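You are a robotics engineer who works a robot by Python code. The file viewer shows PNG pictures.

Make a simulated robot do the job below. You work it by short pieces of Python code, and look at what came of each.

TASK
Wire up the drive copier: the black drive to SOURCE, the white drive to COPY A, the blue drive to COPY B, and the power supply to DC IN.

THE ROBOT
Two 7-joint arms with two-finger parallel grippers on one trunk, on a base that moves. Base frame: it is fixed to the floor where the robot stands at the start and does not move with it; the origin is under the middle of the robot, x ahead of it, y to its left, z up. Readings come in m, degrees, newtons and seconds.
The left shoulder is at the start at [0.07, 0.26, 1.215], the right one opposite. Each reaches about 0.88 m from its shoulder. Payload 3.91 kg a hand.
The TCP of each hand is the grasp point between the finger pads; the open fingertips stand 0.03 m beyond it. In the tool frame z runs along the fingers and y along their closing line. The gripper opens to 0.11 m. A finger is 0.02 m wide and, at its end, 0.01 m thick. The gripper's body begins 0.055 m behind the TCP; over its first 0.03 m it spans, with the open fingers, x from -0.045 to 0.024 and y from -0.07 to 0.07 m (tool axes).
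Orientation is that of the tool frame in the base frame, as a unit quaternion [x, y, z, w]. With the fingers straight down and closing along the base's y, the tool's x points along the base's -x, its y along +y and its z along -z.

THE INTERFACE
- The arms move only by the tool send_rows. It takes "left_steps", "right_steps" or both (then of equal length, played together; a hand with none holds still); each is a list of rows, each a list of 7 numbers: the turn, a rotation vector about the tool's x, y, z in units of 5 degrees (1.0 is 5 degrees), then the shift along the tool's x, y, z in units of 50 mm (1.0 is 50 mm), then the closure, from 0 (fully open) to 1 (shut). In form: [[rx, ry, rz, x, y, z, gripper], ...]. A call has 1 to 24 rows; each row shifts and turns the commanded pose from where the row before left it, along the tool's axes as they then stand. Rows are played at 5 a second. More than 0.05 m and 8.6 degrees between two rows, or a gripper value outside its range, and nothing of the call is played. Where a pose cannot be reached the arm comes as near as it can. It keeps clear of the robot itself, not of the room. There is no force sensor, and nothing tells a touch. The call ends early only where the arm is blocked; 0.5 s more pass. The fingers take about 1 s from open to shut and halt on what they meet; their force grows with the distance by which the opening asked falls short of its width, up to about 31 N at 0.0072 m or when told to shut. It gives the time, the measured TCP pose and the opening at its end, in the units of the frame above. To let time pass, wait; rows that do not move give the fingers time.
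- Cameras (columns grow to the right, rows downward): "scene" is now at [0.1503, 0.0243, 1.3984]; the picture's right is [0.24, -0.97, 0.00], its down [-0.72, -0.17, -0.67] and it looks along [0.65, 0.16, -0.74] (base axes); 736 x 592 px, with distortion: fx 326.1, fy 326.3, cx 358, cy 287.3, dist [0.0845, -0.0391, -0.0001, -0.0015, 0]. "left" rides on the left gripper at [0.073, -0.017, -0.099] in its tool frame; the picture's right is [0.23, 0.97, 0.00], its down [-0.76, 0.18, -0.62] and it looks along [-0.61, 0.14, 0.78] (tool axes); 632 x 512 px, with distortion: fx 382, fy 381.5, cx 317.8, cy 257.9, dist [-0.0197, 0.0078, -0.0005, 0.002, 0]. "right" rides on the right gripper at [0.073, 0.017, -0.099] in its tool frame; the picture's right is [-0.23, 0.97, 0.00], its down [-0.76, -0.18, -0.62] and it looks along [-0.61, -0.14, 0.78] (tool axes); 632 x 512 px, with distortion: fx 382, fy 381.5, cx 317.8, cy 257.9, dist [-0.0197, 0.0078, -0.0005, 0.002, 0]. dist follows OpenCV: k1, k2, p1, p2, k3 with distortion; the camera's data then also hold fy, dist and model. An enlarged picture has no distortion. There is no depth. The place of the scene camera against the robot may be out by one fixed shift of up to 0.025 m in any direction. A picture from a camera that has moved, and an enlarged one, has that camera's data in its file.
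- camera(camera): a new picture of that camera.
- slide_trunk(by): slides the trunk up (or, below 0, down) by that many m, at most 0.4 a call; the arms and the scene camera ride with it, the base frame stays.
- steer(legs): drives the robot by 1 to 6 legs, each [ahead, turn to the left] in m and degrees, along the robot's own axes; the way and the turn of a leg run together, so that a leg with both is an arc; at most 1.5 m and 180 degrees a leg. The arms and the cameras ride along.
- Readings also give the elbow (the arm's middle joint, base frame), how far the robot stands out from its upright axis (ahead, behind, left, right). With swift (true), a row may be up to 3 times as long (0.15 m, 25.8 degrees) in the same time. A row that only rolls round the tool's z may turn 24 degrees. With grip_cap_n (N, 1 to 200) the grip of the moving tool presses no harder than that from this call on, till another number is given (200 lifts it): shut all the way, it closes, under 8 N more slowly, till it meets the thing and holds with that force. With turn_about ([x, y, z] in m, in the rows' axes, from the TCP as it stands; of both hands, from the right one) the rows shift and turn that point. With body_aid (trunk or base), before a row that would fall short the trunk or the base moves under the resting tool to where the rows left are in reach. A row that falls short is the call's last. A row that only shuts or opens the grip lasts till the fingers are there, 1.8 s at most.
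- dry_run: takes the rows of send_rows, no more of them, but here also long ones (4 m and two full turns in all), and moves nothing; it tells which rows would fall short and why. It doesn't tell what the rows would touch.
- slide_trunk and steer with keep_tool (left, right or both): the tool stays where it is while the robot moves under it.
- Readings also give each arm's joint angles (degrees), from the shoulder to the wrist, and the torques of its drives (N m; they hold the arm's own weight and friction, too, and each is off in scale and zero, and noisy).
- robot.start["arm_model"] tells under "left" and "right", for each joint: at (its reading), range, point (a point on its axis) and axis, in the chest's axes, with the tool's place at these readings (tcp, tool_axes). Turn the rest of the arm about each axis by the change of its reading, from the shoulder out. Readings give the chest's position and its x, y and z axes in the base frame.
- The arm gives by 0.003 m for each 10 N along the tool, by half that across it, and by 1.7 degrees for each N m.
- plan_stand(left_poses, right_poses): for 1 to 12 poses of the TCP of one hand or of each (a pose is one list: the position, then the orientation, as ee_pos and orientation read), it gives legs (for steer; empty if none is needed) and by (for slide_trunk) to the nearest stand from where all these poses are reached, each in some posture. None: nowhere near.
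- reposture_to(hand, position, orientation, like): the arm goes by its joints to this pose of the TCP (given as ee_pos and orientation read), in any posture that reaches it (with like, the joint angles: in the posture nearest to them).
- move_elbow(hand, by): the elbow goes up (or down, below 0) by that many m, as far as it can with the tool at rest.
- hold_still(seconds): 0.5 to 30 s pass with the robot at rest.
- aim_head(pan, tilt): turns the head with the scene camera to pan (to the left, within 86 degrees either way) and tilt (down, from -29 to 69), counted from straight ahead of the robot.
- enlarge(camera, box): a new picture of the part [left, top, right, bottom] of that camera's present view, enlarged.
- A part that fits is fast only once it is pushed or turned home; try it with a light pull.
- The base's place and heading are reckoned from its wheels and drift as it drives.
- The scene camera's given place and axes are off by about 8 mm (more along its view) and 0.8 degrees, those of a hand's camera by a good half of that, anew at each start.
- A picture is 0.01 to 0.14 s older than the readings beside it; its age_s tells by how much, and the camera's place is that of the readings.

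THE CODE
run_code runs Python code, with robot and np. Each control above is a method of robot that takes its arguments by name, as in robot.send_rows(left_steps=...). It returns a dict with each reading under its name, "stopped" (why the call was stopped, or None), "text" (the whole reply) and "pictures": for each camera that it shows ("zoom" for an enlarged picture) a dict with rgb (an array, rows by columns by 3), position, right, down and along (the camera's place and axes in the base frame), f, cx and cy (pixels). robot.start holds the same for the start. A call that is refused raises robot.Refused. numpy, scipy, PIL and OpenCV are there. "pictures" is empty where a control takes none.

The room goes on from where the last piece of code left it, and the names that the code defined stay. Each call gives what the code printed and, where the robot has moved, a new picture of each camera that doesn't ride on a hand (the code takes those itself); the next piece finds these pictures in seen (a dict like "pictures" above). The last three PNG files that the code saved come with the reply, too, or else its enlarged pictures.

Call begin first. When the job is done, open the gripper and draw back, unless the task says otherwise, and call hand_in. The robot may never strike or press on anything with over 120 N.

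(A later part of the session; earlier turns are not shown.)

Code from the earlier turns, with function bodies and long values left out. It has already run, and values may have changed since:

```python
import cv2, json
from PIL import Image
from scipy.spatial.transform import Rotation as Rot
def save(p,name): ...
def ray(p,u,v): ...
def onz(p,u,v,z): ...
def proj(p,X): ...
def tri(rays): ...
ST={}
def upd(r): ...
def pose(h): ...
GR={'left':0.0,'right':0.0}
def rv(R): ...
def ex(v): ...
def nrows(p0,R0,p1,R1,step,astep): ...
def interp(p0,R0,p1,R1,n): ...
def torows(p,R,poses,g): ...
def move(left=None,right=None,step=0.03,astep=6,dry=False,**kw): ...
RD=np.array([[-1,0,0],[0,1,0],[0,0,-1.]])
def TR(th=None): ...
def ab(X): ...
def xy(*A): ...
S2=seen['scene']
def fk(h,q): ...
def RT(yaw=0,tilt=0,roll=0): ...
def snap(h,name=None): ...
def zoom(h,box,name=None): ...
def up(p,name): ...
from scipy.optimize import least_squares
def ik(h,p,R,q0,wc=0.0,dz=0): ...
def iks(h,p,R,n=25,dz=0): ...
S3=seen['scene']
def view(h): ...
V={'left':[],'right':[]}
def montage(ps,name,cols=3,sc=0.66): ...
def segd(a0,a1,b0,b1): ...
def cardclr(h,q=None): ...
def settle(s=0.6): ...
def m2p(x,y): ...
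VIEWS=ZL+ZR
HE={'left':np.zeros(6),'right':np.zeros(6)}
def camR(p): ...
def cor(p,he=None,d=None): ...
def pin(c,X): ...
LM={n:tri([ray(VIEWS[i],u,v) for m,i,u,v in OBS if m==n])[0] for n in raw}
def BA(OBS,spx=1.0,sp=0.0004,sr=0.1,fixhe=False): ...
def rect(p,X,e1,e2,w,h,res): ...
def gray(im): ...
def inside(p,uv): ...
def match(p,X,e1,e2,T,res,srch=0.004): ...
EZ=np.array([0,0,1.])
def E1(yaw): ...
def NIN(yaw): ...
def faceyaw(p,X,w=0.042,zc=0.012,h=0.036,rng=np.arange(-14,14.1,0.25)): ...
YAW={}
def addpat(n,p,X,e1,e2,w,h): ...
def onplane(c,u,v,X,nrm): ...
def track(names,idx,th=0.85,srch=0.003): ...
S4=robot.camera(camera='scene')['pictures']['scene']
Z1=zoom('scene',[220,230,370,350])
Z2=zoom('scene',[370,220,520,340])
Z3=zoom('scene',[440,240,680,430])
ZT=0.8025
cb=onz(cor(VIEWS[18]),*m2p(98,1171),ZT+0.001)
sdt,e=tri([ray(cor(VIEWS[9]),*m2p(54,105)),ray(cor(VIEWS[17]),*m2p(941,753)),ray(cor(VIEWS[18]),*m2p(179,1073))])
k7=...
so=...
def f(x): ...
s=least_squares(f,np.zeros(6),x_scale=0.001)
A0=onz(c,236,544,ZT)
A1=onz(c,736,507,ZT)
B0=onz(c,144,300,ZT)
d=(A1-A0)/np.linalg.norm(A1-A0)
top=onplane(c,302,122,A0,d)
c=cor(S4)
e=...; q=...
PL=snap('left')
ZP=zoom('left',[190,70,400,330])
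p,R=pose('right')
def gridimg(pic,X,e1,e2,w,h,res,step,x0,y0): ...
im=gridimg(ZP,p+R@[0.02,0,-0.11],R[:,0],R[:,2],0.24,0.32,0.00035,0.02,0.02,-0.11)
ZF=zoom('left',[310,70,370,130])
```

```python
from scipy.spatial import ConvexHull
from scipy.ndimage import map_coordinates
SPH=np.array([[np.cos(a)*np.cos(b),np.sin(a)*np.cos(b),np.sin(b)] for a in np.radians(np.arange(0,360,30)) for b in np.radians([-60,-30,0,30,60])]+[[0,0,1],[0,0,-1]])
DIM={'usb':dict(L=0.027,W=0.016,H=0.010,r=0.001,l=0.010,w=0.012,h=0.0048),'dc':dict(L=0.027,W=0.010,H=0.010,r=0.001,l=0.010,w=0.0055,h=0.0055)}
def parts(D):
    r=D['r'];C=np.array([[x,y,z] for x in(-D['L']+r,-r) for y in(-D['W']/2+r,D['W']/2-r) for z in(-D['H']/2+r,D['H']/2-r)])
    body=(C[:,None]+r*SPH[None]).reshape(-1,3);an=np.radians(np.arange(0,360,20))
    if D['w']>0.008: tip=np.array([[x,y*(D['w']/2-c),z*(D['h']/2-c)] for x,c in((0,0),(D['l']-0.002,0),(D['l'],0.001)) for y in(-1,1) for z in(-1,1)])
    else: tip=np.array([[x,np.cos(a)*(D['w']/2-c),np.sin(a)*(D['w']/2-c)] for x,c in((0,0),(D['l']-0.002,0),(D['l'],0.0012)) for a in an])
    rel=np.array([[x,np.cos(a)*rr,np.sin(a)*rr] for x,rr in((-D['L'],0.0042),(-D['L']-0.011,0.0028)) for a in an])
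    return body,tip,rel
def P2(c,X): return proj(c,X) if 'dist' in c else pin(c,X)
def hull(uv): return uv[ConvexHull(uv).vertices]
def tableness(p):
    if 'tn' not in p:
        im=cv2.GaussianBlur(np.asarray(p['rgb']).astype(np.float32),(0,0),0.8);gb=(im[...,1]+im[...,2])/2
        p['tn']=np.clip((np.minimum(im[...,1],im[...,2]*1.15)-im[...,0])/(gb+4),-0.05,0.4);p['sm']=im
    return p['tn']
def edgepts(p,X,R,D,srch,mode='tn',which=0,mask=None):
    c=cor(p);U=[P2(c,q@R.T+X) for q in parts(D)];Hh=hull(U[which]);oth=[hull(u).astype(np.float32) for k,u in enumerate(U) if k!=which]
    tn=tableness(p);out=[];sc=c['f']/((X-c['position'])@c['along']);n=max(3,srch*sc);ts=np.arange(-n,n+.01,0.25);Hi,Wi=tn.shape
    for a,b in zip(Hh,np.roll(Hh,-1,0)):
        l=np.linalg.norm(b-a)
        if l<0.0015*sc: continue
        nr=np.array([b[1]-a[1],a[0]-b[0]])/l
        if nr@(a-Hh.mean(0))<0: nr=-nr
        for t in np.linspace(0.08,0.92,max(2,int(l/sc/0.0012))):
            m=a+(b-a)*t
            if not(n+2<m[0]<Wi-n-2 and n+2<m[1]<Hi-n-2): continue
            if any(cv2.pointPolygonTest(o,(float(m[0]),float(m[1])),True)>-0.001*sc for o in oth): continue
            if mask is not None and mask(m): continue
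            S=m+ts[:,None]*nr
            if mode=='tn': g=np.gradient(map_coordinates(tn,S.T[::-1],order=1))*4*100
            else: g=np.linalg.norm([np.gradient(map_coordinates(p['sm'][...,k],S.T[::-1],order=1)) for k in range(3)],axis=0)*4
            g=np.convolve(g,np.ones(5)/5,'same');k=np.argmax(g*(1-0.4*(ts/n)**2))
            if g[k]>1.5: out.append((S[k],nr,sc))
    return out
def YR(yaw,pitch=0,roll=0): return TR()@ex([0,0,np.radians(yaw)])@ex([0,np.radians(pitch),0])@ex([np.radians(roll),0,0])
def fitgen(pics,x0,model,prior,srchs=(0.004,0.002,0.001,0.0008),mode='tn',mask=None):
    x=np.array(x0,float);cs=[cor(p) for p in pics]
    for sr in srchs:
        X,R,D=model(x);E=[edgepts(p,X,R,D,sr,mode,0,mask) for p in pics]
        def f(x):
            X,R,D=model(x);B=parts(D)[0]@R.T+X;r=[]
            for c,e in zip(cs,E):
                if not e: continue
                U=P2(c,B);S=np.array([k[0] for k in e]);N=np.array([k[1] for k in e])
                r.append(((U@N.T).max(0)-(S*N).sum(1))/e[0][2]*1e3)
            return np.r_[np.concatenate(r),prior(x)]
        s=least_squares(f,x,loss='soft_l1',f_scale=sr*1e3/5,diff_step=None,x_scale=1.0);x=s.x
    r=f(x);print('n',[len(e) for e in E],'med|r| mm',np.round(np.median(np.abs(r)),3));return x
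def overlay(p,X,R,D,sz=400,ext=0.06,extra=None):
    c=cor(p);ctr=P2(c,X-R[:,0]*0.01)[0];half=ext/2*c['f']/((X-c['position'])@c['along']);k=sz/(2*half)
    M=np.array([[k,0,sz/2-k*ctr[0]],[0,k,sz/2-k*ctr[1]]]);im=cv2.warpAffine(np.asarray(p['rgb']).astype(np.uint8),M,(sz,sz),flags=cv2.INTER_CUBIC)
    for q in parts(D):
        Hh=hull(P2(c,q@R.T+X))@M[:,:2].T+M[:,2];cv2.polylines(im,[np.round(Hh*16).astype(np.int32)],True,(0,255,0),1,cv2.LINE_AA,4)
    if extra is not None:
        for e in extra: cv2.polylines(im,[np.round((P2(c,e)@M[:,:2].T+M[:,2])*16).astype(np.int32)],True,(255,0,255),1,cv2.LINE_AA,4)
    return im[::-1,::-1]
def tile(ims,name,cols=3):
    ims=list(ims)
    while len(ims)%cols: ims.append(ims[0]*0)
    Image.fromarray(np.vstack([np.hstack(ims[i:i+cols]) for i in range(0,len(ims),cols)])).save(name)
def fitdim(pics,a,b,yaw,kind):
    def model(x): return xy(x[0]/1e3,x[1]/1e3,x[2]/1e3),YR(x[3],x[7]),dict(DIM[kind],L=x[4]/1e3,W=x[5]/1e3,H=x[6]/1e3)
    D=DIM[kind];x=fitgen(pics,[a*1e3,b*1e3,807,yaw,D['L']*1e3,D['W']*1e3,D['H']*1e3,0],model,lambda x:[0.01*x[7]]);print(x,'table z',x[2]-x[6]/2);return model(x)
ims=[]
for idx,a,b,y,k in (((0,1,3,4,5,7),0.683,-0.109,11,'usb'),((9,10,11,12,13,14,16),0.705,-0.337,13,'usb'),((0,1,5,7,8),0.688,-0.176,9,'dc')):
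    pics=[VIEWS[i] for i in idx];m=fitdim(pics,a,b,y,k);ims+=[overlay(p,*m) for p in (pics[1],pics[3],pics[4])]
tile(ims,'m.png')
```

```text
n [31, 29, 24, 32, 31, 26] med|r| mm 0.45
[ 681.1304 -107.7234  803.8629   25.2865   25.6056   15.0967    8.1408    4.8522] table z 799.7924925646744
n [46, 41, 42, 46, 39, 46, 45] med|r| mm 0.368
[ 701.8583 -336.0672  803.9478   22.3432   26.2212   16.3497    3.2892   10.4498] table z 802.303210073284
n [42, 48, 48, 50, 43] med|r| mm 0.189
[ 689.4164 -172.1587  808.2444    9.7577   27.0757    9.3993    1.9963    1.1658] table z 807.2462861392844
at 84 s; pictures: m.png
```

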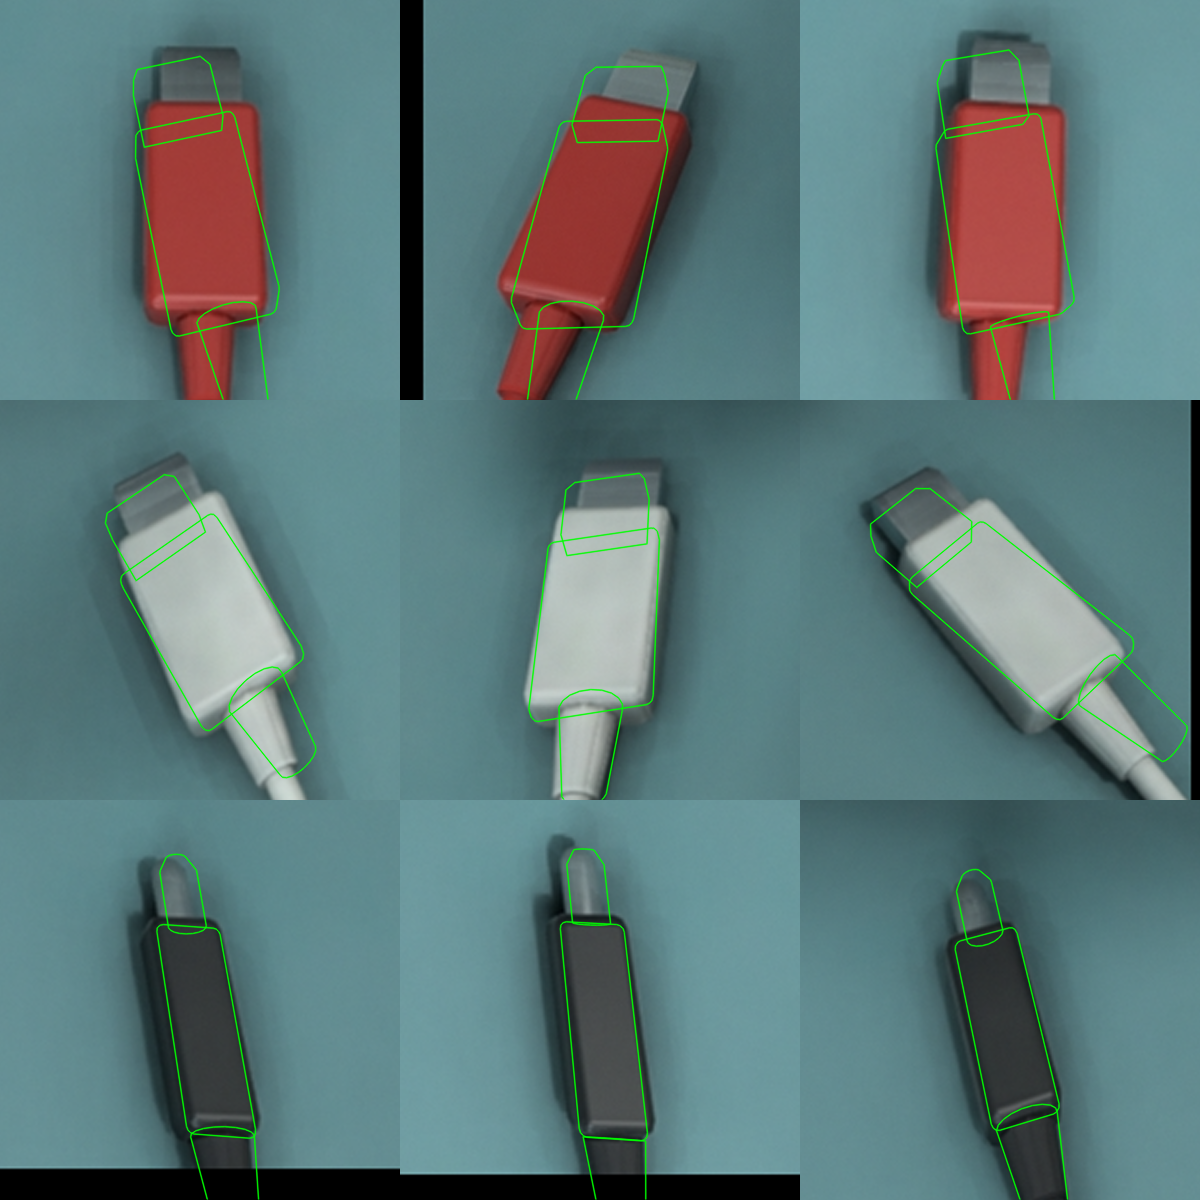

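```python
def fitgen(pics,x0,model,prior,srchs=(0.004,0.003,0.002,0.001,0.0008),mode='tn',mask=None):
    x=np.array(x0,float);cs=[cor(p) for p in pics]
    for sr in srchs:
        X,R,D=model(x);E=[edgepts(p,X,R,D,sr,mode,0,mask) for p in pics]
        SS=[np.array([k[0] for k in e]) for e in E]
        def f(x):
            X,R,D=model(x);B=parts(D)[0]@R.T+X;r=[]
            for c,e,S in zip(cs,E,SS):
                if not e: continue
                eq=ConvexHull(P2(c,B)).equations
                r.append((S@eq[:,:2].T+eq[:,2]).max(1)/e[0][2]*1e3)
            return np.r_[np.concatenate(r),prior(x)]
        s=least_squares(f,x,loss='soft_l1',f_scale=sr*1e3/6,x_scale=1.0,max_nfev=40);x=s.x
    r=f(x);print('n',[len(e) for e in E],'med|r| mm',np.round(np.median(np.abs(r)),3));return x
ims=[]
for idx,a,b,y,k in (((0,1,3,4,5,7),0.683,-0.109,11,'usb'),((9,10,11,12,13,14,16),0.705,-0.337,13,'usb'),((0,1,5,7,8),0.688,-0.174,9,'dc')):
    pics=[VIEWS[i] for i in idx];m=fitdim(pics,a,b,y,k);ims+=[overlay(p,*m) for p in (pics[1],pics[3],pics[4])]
tile(ims,'m.png')
```

```text
n [56, 56, 51, 59, 56, 54] med|r| mm 0.091
[ 684.1136 -109.7858  804.7587   12.914    27.7761   17.8253    8.1347   -0.2428] table z 800.6913763913363
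n [53, 52, 50, 52, 55, 50, 49] med|r| mm 0.089
[ 704.5861 -336.9447  804.5614   15.5989   27.34     17.1607    8.3847   -0.3348] table z 800.3690580313505
n [39, 42, 42, 43, 38] med|r| mm 0.137
[ 688.435  -171.7591  808.888    11.9407   24.        9.4423    2.       -1.2256] table z 807.8879668845707
at 84 s; pictures: m.png
```

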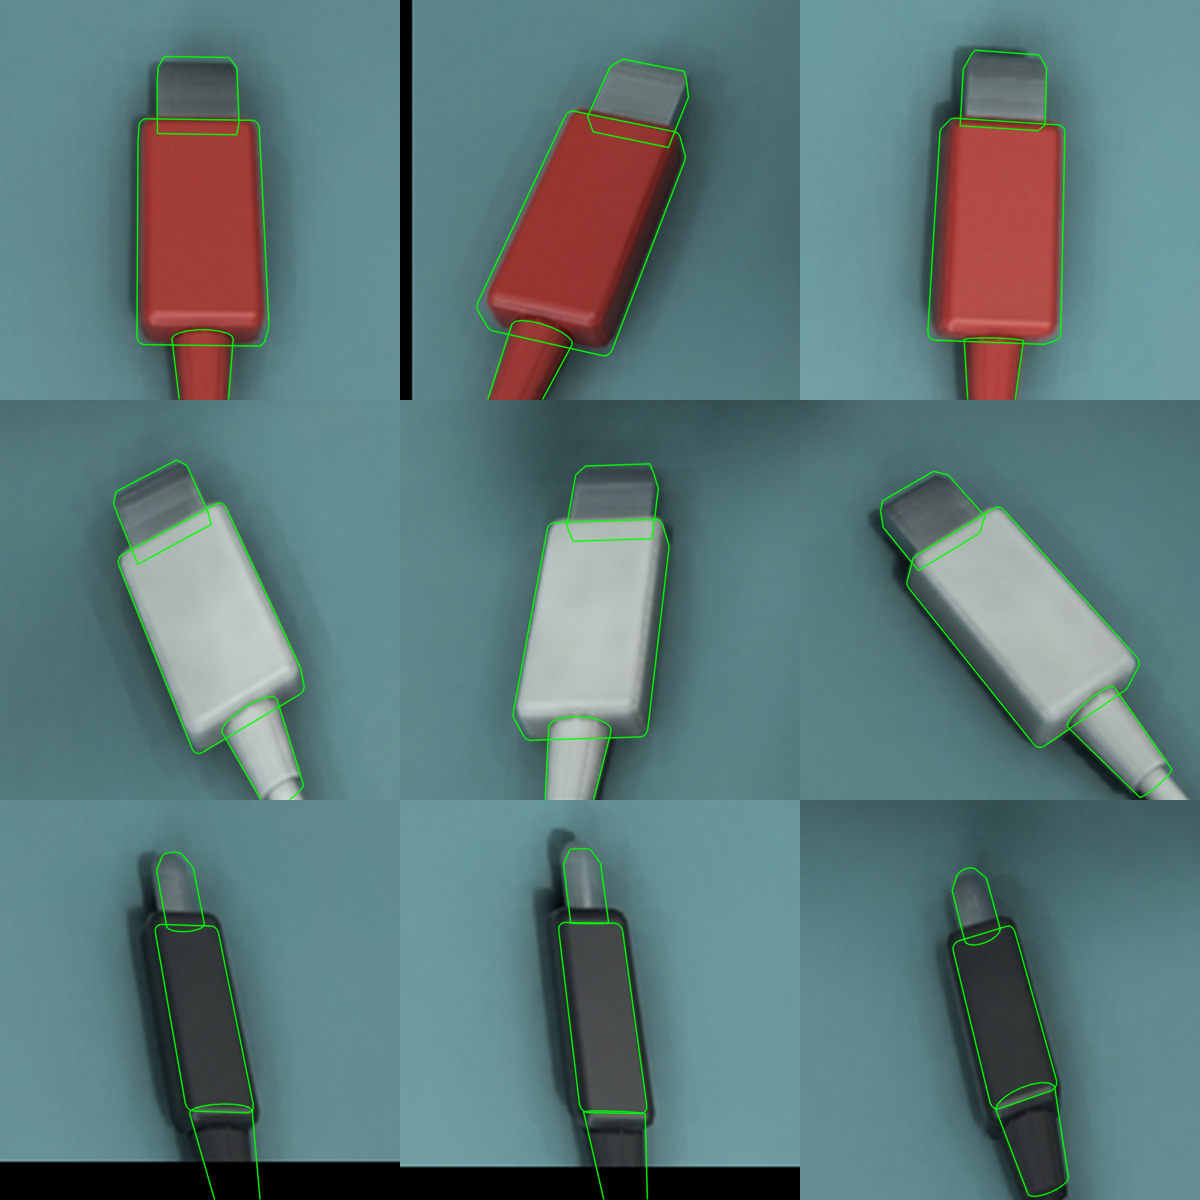

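```python
ZT=0.8005
def fitdim2(pics,x0,kind,fixz=False):
    def model(x): return xy(x[0]/1e3,x[1]/1e3,x[2]/1e3),YR(x[3],x[7]),dict(DIM[kind],L=x[4]/1e3,W=x[5]/1e3,H=x[6]/1e3)
    x=fitgen(pics,x0,model,lambda x:[0.01*x[7]]+([(x[2]-x[6]/2-ZT*1e3)*0.3]*30+[(x[5]-x[6])*0.3]*30 if fixz else []),srchs=(0.001,0.0007,0.0006),mode='g');print(x,'table z',x[2]-x[6]/2);return model(x)
ims=[]
for idx,x0,k in (((0,1,3,4,5,7),[684,-109.8,804.7,12.9,27,16.5,8,0],'usb'),((9,10,11,12,13,14,16),[704.5,-336.9,804.6,15.6,27,16.5,8,0],'usb'),((0,1,5,7,8),[690.5,-171.8,805.5,10.5,27,10,10,0],'dc')):
    pics=[VIEWS[i] for i in idx];m=fitdim2(pics,x0,k,k=='dc');ims+=[overlay(p,*m) for p in (pics[1],pics[3],pics[4])]
tile(ims,'m.png')
```

```text
n [55, 53, 50, 55, 55, 52] med|r| mm 0.059
[ 683.8045 -109.9462  804.4687   12.9404   26.9652   16.6287    8.5726   -0.1251] table z 800.1824075154377
n [50, 49, 48, 50, 51, 47, 46] med|r| mm 0.101
[ 704.4064 -336.9818  804.5752   15.5553   26.2549   16.7002    8.143     0.0559] table z 800.5037220200553
n [42, 53, 51, 52, 49] med|r| mm 0.082
[ 690.1548 -171.4471  805.4415   12.167    26.9521   10.098    10.0864   -1.5423] table z 800.3982770830247
at 84 s; pictures: m.png
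```

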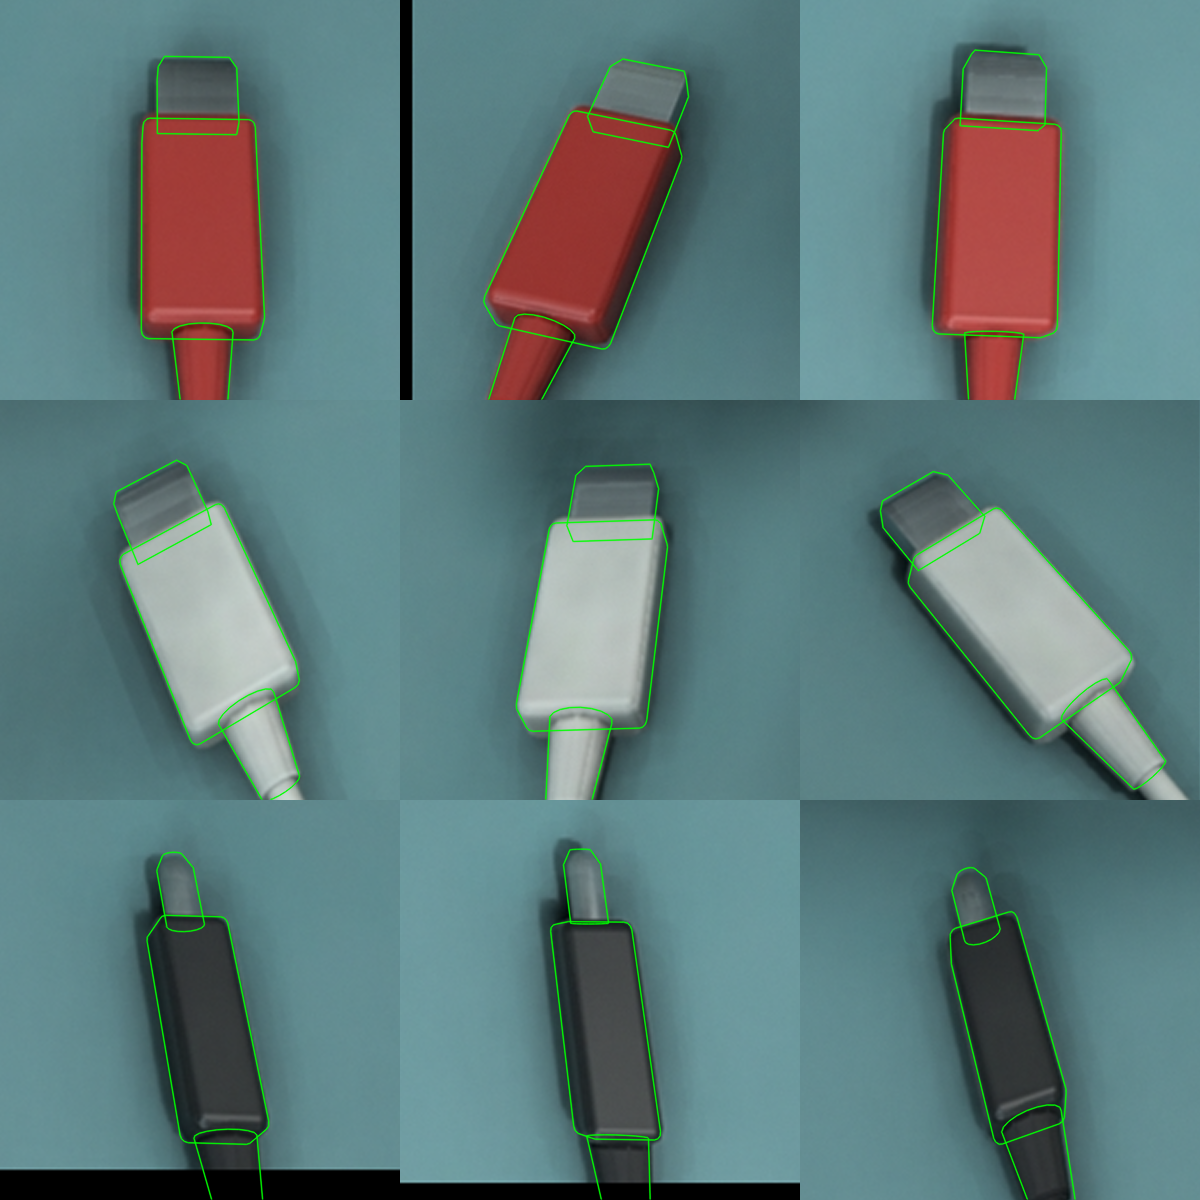

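```python
DIM['usb'].update(L=0.0267,W=0.0165,H=0.0083,l=0.0095,h=0.0046);DIM['dc'].update(l=0.0095);ZT=0.8004
def grip(h,w,n=1,**kw):
    GR[h]=float(np.clip(1-w/0.11,0,1));r=upd(robot.send_rows(**{h+'_steps':[[0,0,0,0,0,0,GR[h]]]*n},**kw));print(h,'width',ST[h+'_width']);return r
def rel(h,dp=(0,0,0),dr=(0,0,0),n=1,**kw):
    """shift dp, turn dr (rotvec), both in the base frame"""
    p,R=pose(h);dp=np.array(dp,float);dr=np.array(dr,float)
    return upd(robot.send_rows(**{h+'_steps':torows(p,R,interp(p,R,p+dp,ex(dr)@R,n),GR[h])},**kw))
def toolfor(X,Rp,tilt=22,back=0.0155,clr=0.0008,H=0.0083):
    R=Rp@ex([0,-np.radians(tilt),0])@RD
    F=X+Rp@[-back,0,-H/2+clr+0.01*np.sin(np.radians(tilt))]
    return F-0.03*R[:,2],R
W1=(xy(0.7044,-0.337,ZT+0.00415),YR(15.5))
p,R=toolfor(*W1)
grip('right',0.04)
r=move(right=(p+[0,0,0.04],R));settle()
print(ST['right_joint angles'])
p0,R0=pose('right');print((p0-p-[0,0,0.04])*1e3)
for d in ([0,0,0],[0,0,0],[0.002,0,0],[0,0.002,0],[0,0,0.002],[-0.002,0,0],[0,-0.002,0],[0,0,-0.002],[0,0,0]):
    rel('right',d);a=pose('right');settle();b=pose('right');print(d,(a[0]-p0)*1e3,(b[0]-p0)*1e3,np.degrees(rv(b[1]@R0.T)))
P=snap('right');up(P,'r.png')
```

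```text
right width 0.0402
right at [ 0.7476 -0.1528  0.8728] err mm [ 1.9419 -1.2264  0.0384] deg 0.22 w 0.0402
[77.3, 12.0, -116.0, 90.0, -49.2, -31.4, 147.2]
[ 2.0419 -1.2264  0.1384]
[0, 0, 0] [0.  0.  0.1] [0.  0.1 0.1] [0. 0. 0.]
[0, 0, 0] [0.  0.1 0.1] [0.  0.1 0.1] [0. 0. 0.]
[0.002, 0, 0] [ 1.9  0.9 -0.3] [ 1.8  0.9 -0.3] [0. 0. 0.]
[0, 0.002, 0] [ 0.5  2.5 -0.4] [1.  2.4 0.1] [0. 0. 0.]
[0, 0, 0.002] [0.6 2.5 1.9] [0.7 2.4 1.9] [0. 0. 0.]
[-0.002, 0, 0] [-0.2  2.8  3.3] [-0.2  2.8  3.3] [0. 0. 0.]
[0, -0.002, 0] [-1.5  0.4  2.8] [-1.6  0.4  2.8] [0. 0. 0.]
[0, 0, -0.002] [0.  0.2 2. ] [0.  0.2 2.1] [0. 0. 0.]
[0, 0, 0] [0.1 0.2 2.1] [0.1 0.1 2.1] [0. 0. 0.]
at 96 s; pictures: scene, r.png
```

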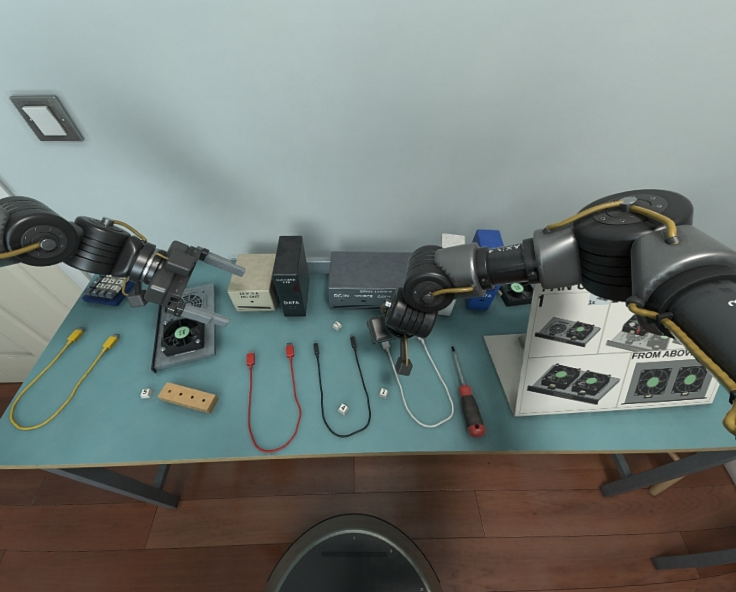

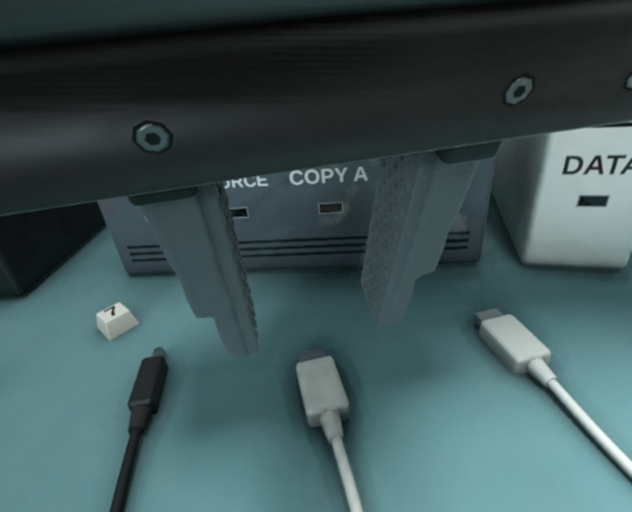

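```python
MNT={}
for h in('left','right'):
    ps=V[h][0::2]
    MNT[h]=(np.mean([p['tool'][1].T@(p['position']-p['tool'][0]) for p in ps],0),Rot.from_matrix([p['tool'][1].T@camR(p) for p in ps]).mean().as_matrix())
    print(h,MNT[h][0],np.std([p['tool'][1].T@(p['position']-p['tool'][0]) for p in ps],0))
def ptool(p):
    t,Rm=MNT[p['hand']];R=camR(p)@Rm.T;o=np.array(p['position'])-R@t
    if p.get('d') is not None:
        R=ex(p['d'][3:])@R;o=np.array(p['position'])+p['d'][:3]-R@t
    return o,R
def campix(h,X):
    p,R=pose(h);t,Rm=MNT[h];Rc=R@Rm
    c=cor(dict(hand=h,position=p+R@t,right=Rc[:,0],down=Rc[:,1],along=Rc[:,2],f=382.,cx=317.8,cy=257.9));return pin(c,X)[0]
def zat(h,X,w=160,name=None):
    u,v=campix(h,X);hh=w*512/632;l=np.clip(u-w/2,0,632-w);t=np.clip(v-hh/2,0,512-hh)
    return zoom(h,[l,t,l+w,t+hh],name)
def plugfit(pics,X,Rp,kind='usb',first=(0.004,0.003,0.002,0.001),free=False):
    D=DIM[kind];A=ab(X);yaw=np.degrees(np.arctan2(ab(Rp[:,0])[1],ab(Rp[:,0])[0]))
    def model(x): return xy(x[0]/1e3,x[1]/1e3,ZT+D['H']/2+x[3]/1e3),YR(x[2],x[4],x[5]),D
    pr=(lambda x:[0.3*x[3],0.1*x[4],0.05*x[5]]) if free else (lambda x:[30*x[3],30*x[4],30*x[5]]*5)
    x=[A[0]*1e3,A[1]*1e3,yaw,0,0,0]
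    if first: x=fitgen(pics,x,model,pr,first,'tn')
    x=fitgen(pics,x,model,pr,(0.001,0.0007),'g');print('plug',x);return model(x)[:2]
def goto_rel(h,pic,p1,R1,n=None,step=0.015,**kw):
    p0,R0=ptool(pic);n=n or nrows(p0,R0,p1,R1,step,4)
    return upd(robot.send_rows(**{h+'_steps':torows(p0,R0,interp(p0,R0,p1,R1,n),GR[h])},**kw))
z=zat('right',W1[0]-0.012*W1[1][:,0]);W1=plugfit([z],*W1);o1=overlay(z,*W1,DIM['usb'])
p,R=toolfor(*W1);goto_rel('right',z,p+[0,0,0.012],R);settle()
z=zat('right',W1[0]-0.012*W1[1][:,0]);W1=plugfit([z],*W1,first=(0.002,0.001));o2=overlay(z,*W1,DIM['usb'])
p,R=toolfor(*W1);print(W1[1].T@(ptool(z)[0]-p)*1e3,np.degrees(rv(ptool(z)[1]@R.T)))
zs=zat('left',W1[0],70)
tile([o1,o2],'m.png',2);up(zs,'l.png')
```

```text
left [ 0.0725 -0.0168 -0.0993] [0.001  0.0009 0.0007]
right [ 0.0738  0.0167 -0.0991] [0.0009 0.0009 0.0007]
n [44] med|r| mm 0.175
n [44] med|r| mm 0.127
plug [ 703.7015 -337.6646   16.1282    0.0001    0.        0.    ]
n [41] med|r| mm 0.133
n [41] med|r| mm 0.093
plug [ 703.487  -337.5617   16.0248    0.0001    0.        0.    ]
[ 0.6665 -0.0005 10.886 ] [0.1808 0.0788 0.044 ]
at 97 s; pictures: scene, m.png, l.png
```

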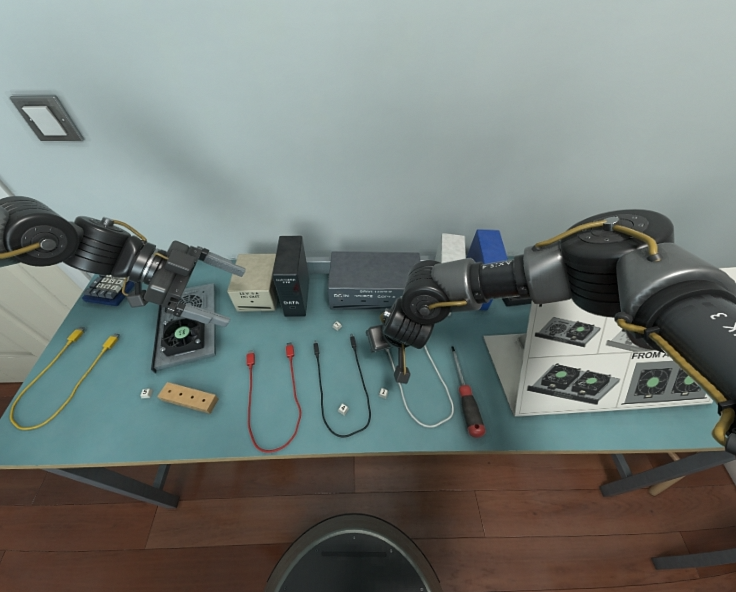

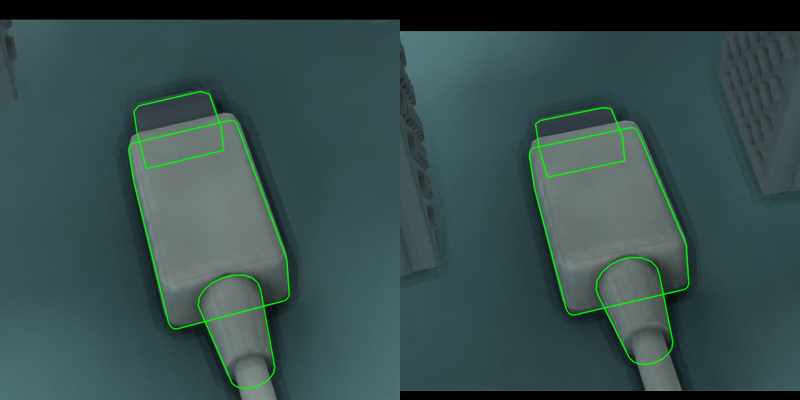

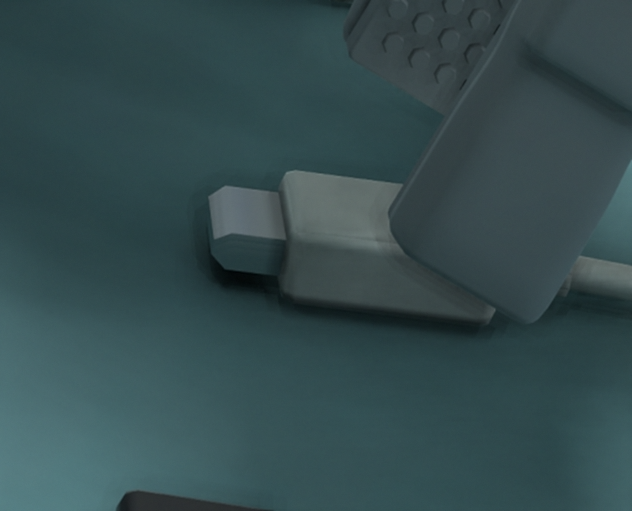

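```python
MNT['left']=(np.array([0.0731,-0.0168,-0.0992]),MNT['left'][1]);MNT['right']=(np.array([0.0731,0.0168,-0.0992]),MNT['right'][1])
import inspect
def edgepts(p,X,R,D,srch,mode='tn',which=0,mask=None):
    c=cor(p);U=[P2(c,q@R.T+X) for q in parts(D)];Hh=hull(U[which]);oth=[hull(u).astype(np.float32) for k,u in enumerate(U) if k!=which]
    if which==0 and mode=='g' and (c['position']-X)@R[:,0]<0: oth=oth[1:]
    tn=tableness(p);out=[];sc=c['f']/((X-c['position'])@c['along']);n=max(3,srch*sc);ts=np.arange(-n,n+.01,0.25);Hi,Wi=tn.shape
    for a,b in zip(Hh,np.roll(Hh,-1,0)):
        l=np.linalg.norm(b-a)
        if l<0.0015*sc: continue
        nr=np.array([b[1]-a[1],a[0]-b[0]])/l
        if nr@(a-Hh.mean(0))<0: nr=-nr
        for t in np.linspace(0.08,0.92,max(2,int(l/sc/0.0012))):
            m=a+(b-a)*t
            if not(n+2<m[0]<Wi-n-2 and n+2<m[1]<Hi-n-2): continue
            if any(cv2.pointPolygonTest(o,(float(m[0]),float(m[1])),True)>-0.001*sc for o in oth): continue
            if mask is not None and mask(m): continue
            S=m+ts[:,None]*nr
            if mode=='tn': g=np.gradient(map_coordinates(tn,S.T[::-1],order=1))*4*100
            else: g=np.linalg.norm([np.gradient(map_coordinates(p['sm'][...,k],S.T[::-1],order=1)) for k in range(3)],axis=0)*4
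            g=np.convolve(g,np.ones(5)/5,'same');k=np.argmax(g*(1-0.4*(ts/n)**2))
            if g[k]>1.2: out.append((S[k],nr,sc))
    return out
pics=[VIEWS[i] for i in (9,10,11,12,13,14,16)]
m=fitdim2(pics,[704.9,-336.9,804.7,15.6,27,16.5,8.6,0],'usb')
m1=fitdim2([z]+pics,[704.9,-336.9,804.7,15.6,27,16.5,8.6,0],'usb')
m2=fitdim2([VIEWS[i] for i in (0,1,3,4,5,7)],[684.3,-109.8,804.7,12.9,27,16.5,8.6,0],'usb')
tile([overlay(z,*m1,500),overlay(zs,*m1,500),overlay(ZF,*m1,500),overlay(pics[2],*m1,500)],'m.png',2)
```

```text
n [61, 61, 60, 63, 65, 59, 59] med|r| mm 0.093
[ 704.6629 -336.8857  804.7157   15.6418   26.4107   16.6816    8.2661   -0.5011] table z 800.5826493177753
n [53, 61, 62, 61, 63, 66, 60, 59] med|r| mm 0.102
[ 704.5598 -336.922   805.1023   15.6539   26.6008   16.6084    8.6116   -2.    ] table z 800.7964738262815
n [68, 67, 62, 66, 67, 66] med|r| mm 0.077
[ 684.4443 -109.7924  804.5776   12.9813   27.6413   16.579     8.7026   -0.4409] table z 800.2263026642097
at 97 s; pictures: m.png
```

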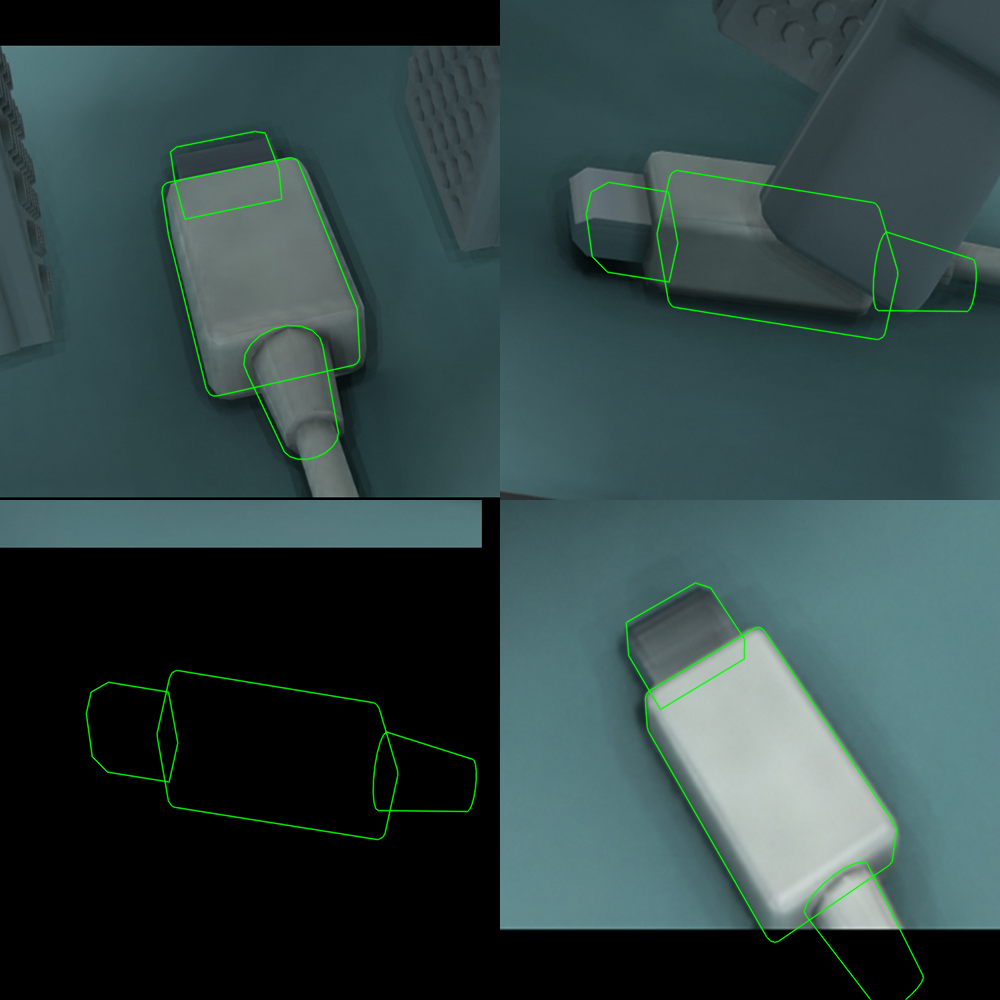

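```python
def fit1(p,X,Rp,free,first):
    D0=DIM['usb'];c=cor(p)
    def model(x): return X+(c['right']*x[0]+c['down']*x[1])/1e3,ex(EZ*np.radians(x[5]))@Rp,dict(D0,L=x[2]/1e3,W=x[3]/1e3,H=x[4]/1e3)
    x=[0,0,27,16.5,9,0];pr=lambda x:[(x[2]-27)*free[0],(x[3]-16.5)*free[1],(x[4]-9)*free[2],x[5]*0.3]
    x=fitgen([p],x,model,pr,first,'tn');x=fitgen([p],x,model,pr,(0.0015,0.001,0.0007),'g');print(x);return model(x)
w2=plugfit([VIEWS[i] for i in (9,10,12,15,16,17)],xy(0.733,-0.421,ZT+0.004),YR(14),first=(0.006,0.004,0.003,0.002,0.001))
ma=fit1(ZF,*w2,(0.05,10,0.05),(0.004,0.003,0.002))
mb=fit1(z,*W1,(10,0.05,0.05),(0.002,))
tile([overlay(ZF,*ma,600),overlay(z,*mb,600)],'m.png',2)
```

```text
n [49, 47, 51, 53, 49, 48] med|r| mm 0.28
n [60, 59, 63, 65, 61, 60] med|r| mm 0.186
plug [ 728.8566 -424.0486   15.7659   -0.0003   -0.0001   -0.0001]
n [45] med|r| mm 0.038
n [46] med|r| mm 0.006
[ 2.4362  2.096  26.8595 16.4998  9.9954 -0.3308]
n [41] med|r| mm 0.021
n [56] med|r| mm 0.014
[ 0.062   0.7064 27.0002 16.6791  9.7078 -0.4442]
at 97 s; pictures: m.png
```

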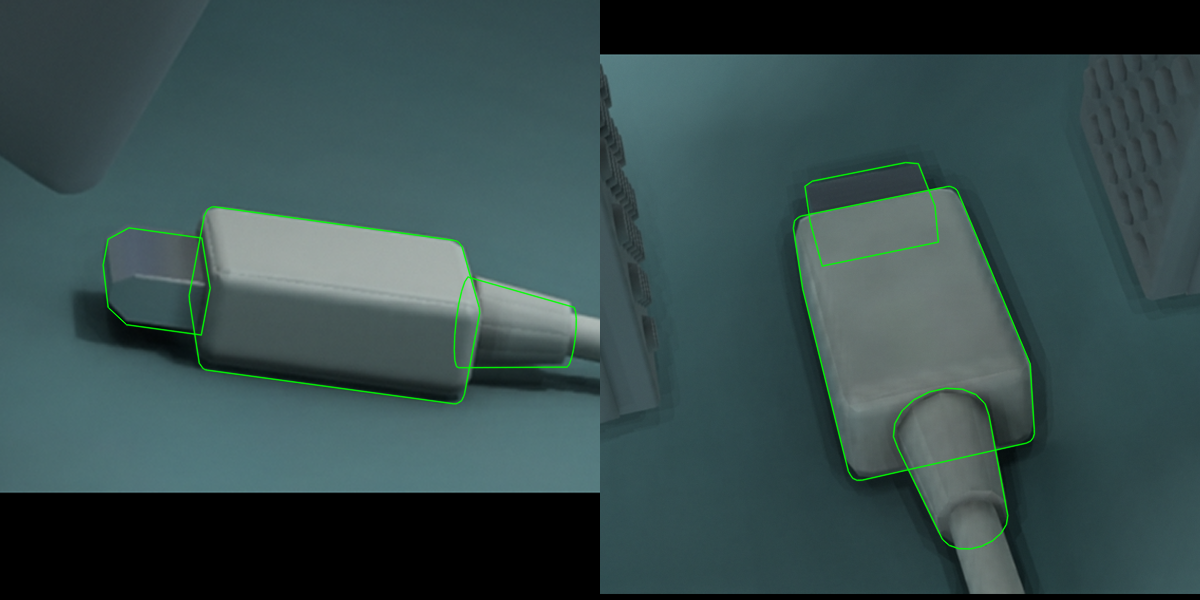

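```python
DIM['usb'].update(L=0.027,W=0.0164,H=0.0096,l=0.0092,h=0.0046);ZT=0.7996
def toolfor(X,Rp,tilt=22,back=0.0155,clr=0.0008,H=0.0096):
    R=Rp@ex([0,-np.radians(tilt),0])@RD
    F=X+Rp@[-back,0,-H/2+clr+0.01*np.sin(np.radians(tilt))]
    return F-0.03*R[:,2],R
W1=plugfit([z],*W1,first=(0.002,0.001))
p,R=toolfor(*W1);goto_rel('right',z,p,R,n=3);settle()
z=zat('right',W1[0]-0.012*W1[1][:,0]);W1=plugfit([z],*W1,first=(0.002,0.001));o1=overlay(z,*W1,DIM['usb'],600)
p,R=toolfor(*W1);print(W1[1].T@(ptool(z)[0]-p)*1e3,np.degrees(rv(ptool(z)[1]@R.T)))
zs=zat('left',W1[0],70)
tile([o1],'m.png',1);up(zs,'l.png');print(ST['right_joint torques'])
```

```text
n [43] med|r| mm 0.107
n [55] med|r| mm 0.09
plug [ 704.7696 -337.1939   16.5703    0.0001   -0.        0.    ]
n [42] med|r| mm 0.096
n [54] med|r| mm 0.052
plug [ 702.9961 -338.0512   15.8332    0.0001    0.        0.    ]
[ 0.8162 -0.508  -0.5023] [0.1778 0.1599 0.6114]
[23.42, -0.84, 9.22, 0.15, 0.68, -0.38, -0.25]
at 99 s; pictures: scene, m.png, l.png
```

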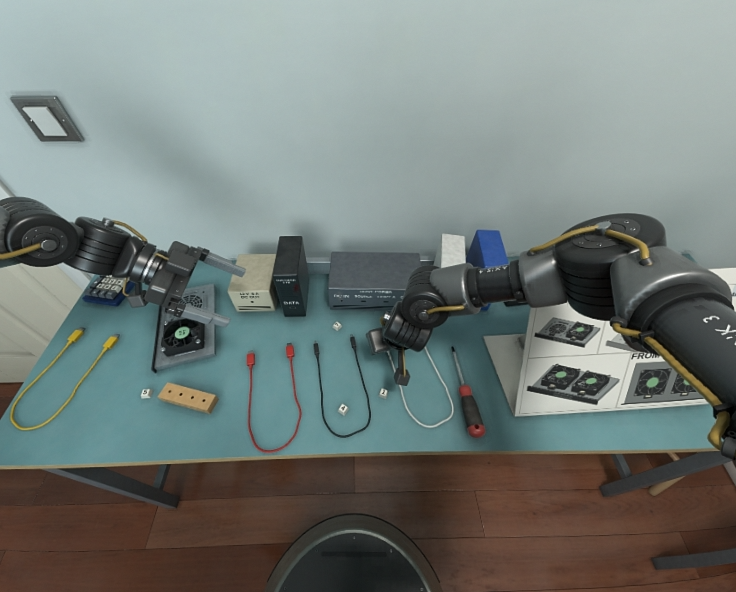

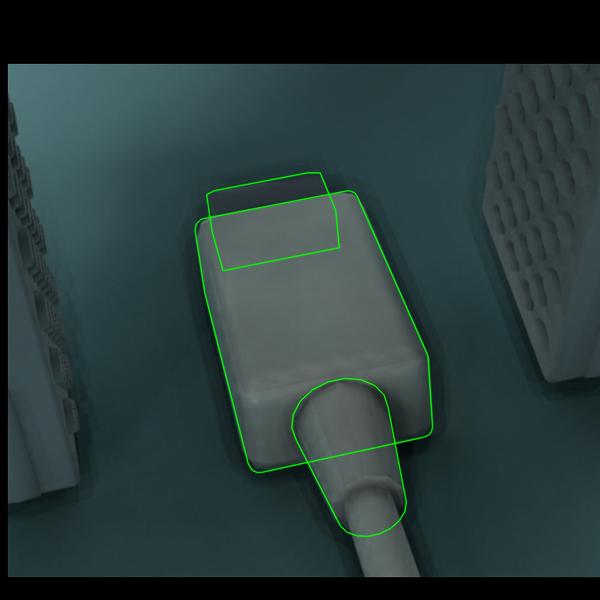

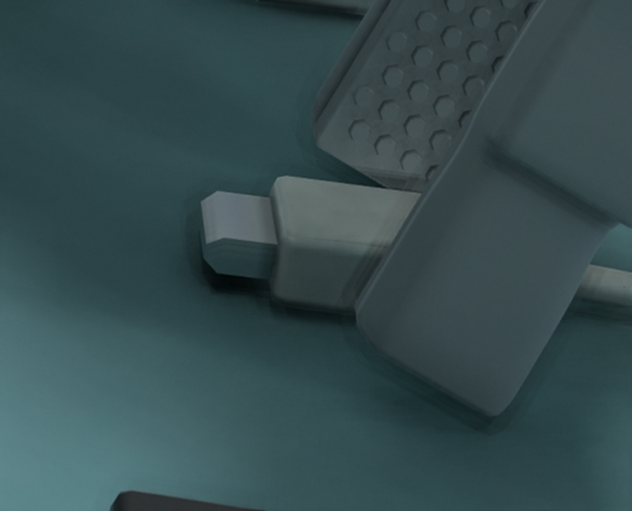

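```python
grip('right',0.022);grip('right',0.0);settle(0.5)
def inhand_pic(h): return zoom(h,HB[h])
u,v=campix('right',W1[0]-0.006*W1[1][:,0]);HB={'right':[u-80,v-65,u+80,v+65]}
g0=inhand_pic('right');s0=zat('left',W1[0],70)
rel('right',[0,0,0.02],n=3);rel('right',[0,0,0.02],n=2);settle()
g1=inhand_pic('right');s1=zat('left',W1[0]+[0,0,0.04],70)
print(ST['right_width'],HB)
fl=lambda p:np.asarray(p['rgb']).astype(np.uint8)[::-1,::-1]
rs=lambda p:cv2.resize(np.ascontiguousarray(fl(p)),(632,512))
tile([rs(g0),rs(g1),rs(s0),rs(s1)],'m.png',2)
```

```text
right width 0.0224
right width 0.0161
0.0161 {'right': [np.float64(232.8268350525306), np.float64(143.52487090591526), np.float64(392.8268350525306), np.float64(273.52487090591524)]}
at 103 s; pictures: scene, m.png
```

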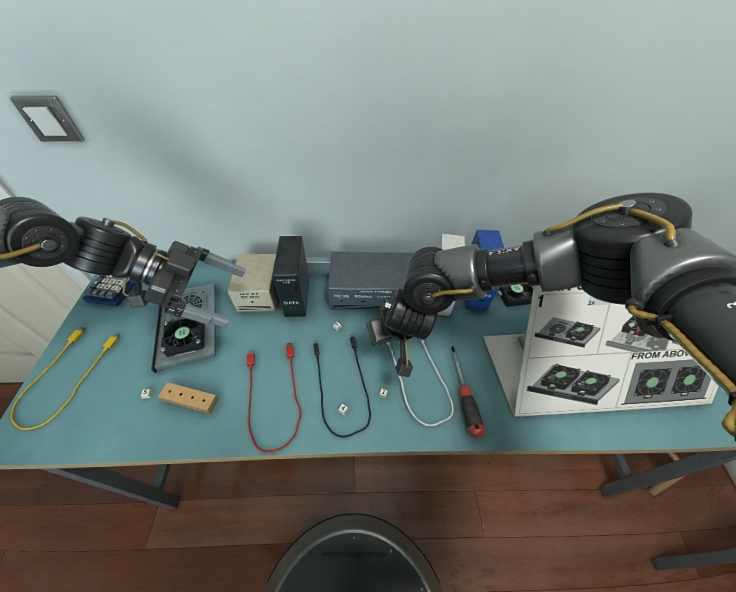

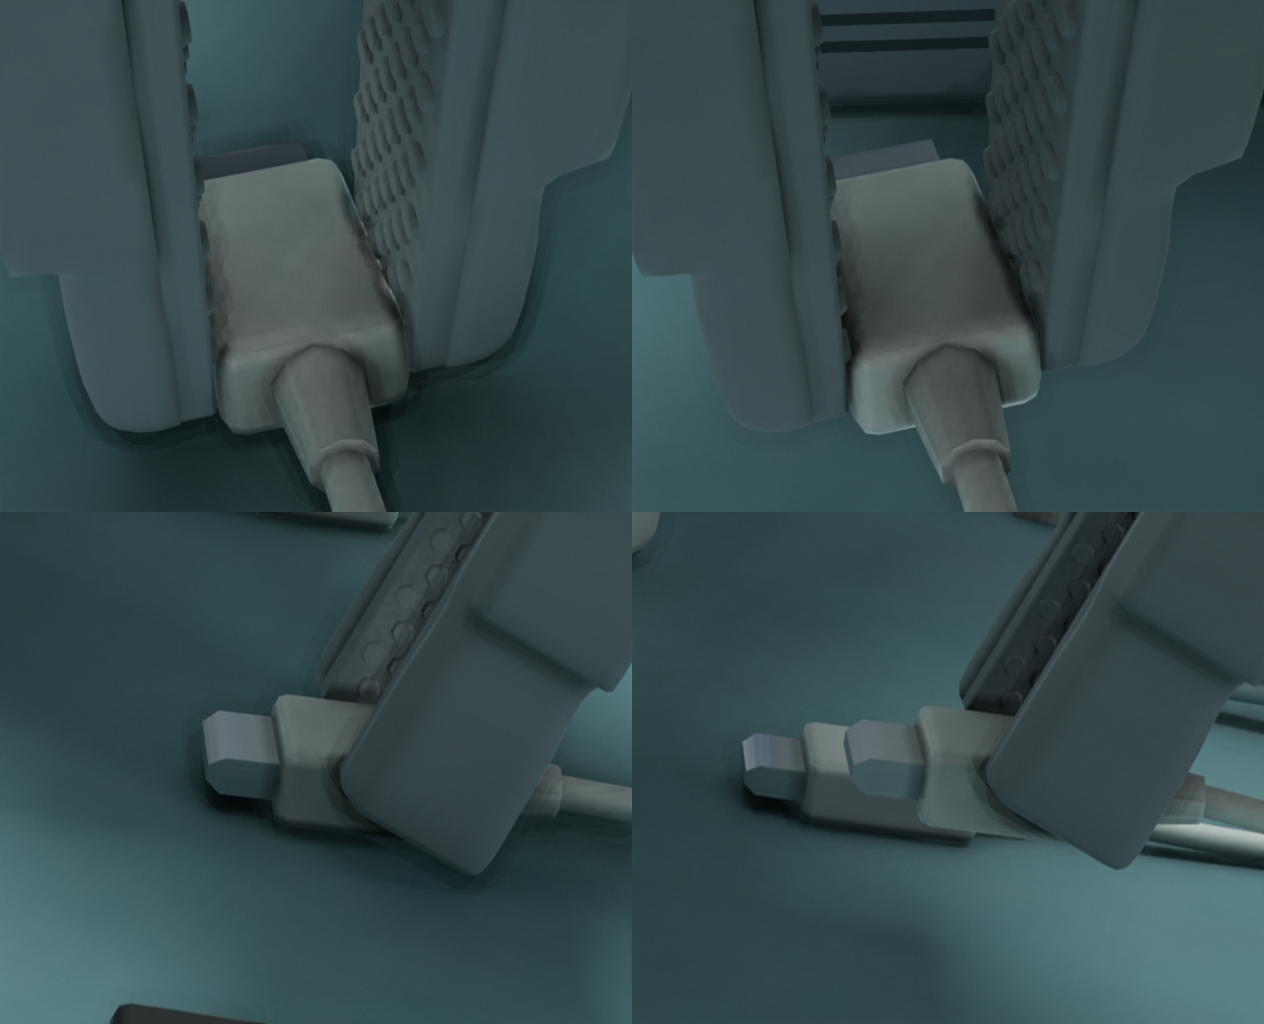

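```python
IH={}
def fingerhulls(p,w):
    c=cor(p);o,R=ptool(p);out=[]
    for s in(-1,1):
        B=np.array([[x,s*y,zz] for x in(-0.0112,0.0112) for y,zz in((w/2-0.0006,-0.035),(w/2-0.0006,0.031),(w/2+0.012,0.031),(w/2+0.022,-0.035))])
        out.append(hull(P2(c,B@R.T+o)).astype(np.float32))
    B=np.array([[x,y,zz] for x in(-0.025,0.025) for y in(-0.07,0.07) for zz in(-0.047,-0.07)])
    out.append(hull(pin(c,B@R.T+o)).astype(np.float32))
    return out
def inhand(h,pic,Xt,Rt,kind='usb',sd=(0.5,1.0),srchs=(0.002,0.0012,0.0008,0.0006)):
    """Xt,Rt: guess of the plug in the tool frame"""
    o,R=ptool(pic);D=DIM[kind];c=cor(pic)
    near=fingerhulls(pic,D['W'])[1 if h=='right' else 0]
    mask=lambda m: cv2.pointPolygonTest(near,(float(m[0]),float(m[1])),True)>0
    def mt(x): return Xt+Rt@x[:3]/1e3,Rt@ex(np.radians(x[3:6]))
    def model(x): a,b=mt(x);return o+R@a,R@b,D
    x=fitgen([pic],np.zeros(6),model,lambda x:[0.05*x[0],0.05*x[1],0.3*x[2]/sd[0],0.3*x[3]/0.5,0.3*x[4]/sd[1],0.3*x[5]/0.7],srchs,'g',mask)
    print('in hand shift',x);IH[h]=(*mt(x),kind);return overlay(pic,*model(x),600,0.05)
def nominal(tilt=22,back=0.0155,clr=0.0008,H=0.0096):
    p,R=toolfor(np.zeros(3),np.eye(3),tilt,back,clr,H);return -R.T@p,R.T
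def plugpose(pic):
    o,R=ptool(pic);Xt,Rt,k=IH[pic['hand']];return o+R@Xt,R@Rt
def tool_for_plug(h,X,Rp):
    Xt,Rt,k=IH[h];R=Rp@Rt.T;return X-R@Xt,R
def portpose(n,gap,h):
    """plug frame with its tip gap m in front of port n"""
    return LM[n]-NIN(YAW[n])*(gap+DIM[IH[h][2]]['l']),YR(YAW[n])
o1=inhand('right',g1,*nominal());print(IH['right'])
goto_rel('right',g1,*tool_for_plug('right',*portpose('cpa',0.014,'right')));settle()
g2=inhand_pic('right');s2=zat('left',LM['cpa'],70)
def portrect(n,X=None):
    X=LM[n] if X is None else X;e=E1(YAW[n])
    if n[:2]=='dc': return np.array([X+0.0036*(np.cos(a)*e+np.sin(a)*EZ) for a in np.linspace(0,6.283,24)])
    return np.array([X+a*0.007*e+b*0.0033*EZ for a,b in((-1,-1),(1,-1),(1,1),(-1,1))])
o2=overlay(g2,*plugpose(g2),DIM['usb'],600,0.065,[portrect('cpa')]);o3=overlay(s2,*plugpose(g2),DIM['usb'],600,0.09,[portrect('cpa')])
tile([o1,o2,o3],'m.png',2)
```

```text
n [29] med|r| mm 0.063
in hand shift [-0.2152  1.6746  0.0739 -0.044  -0.4774 -0.3255]
(array([-0.0143,  0.0017,  0.0354]), array([[-0.9303, -0.005 , -0.3669],
       [-0.0057,  1.    ,  0.0008],
       [ 0.3669,  0.0028, -0.9303]]), 'usb')
at 106 s; pictures: scene, m.png
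```

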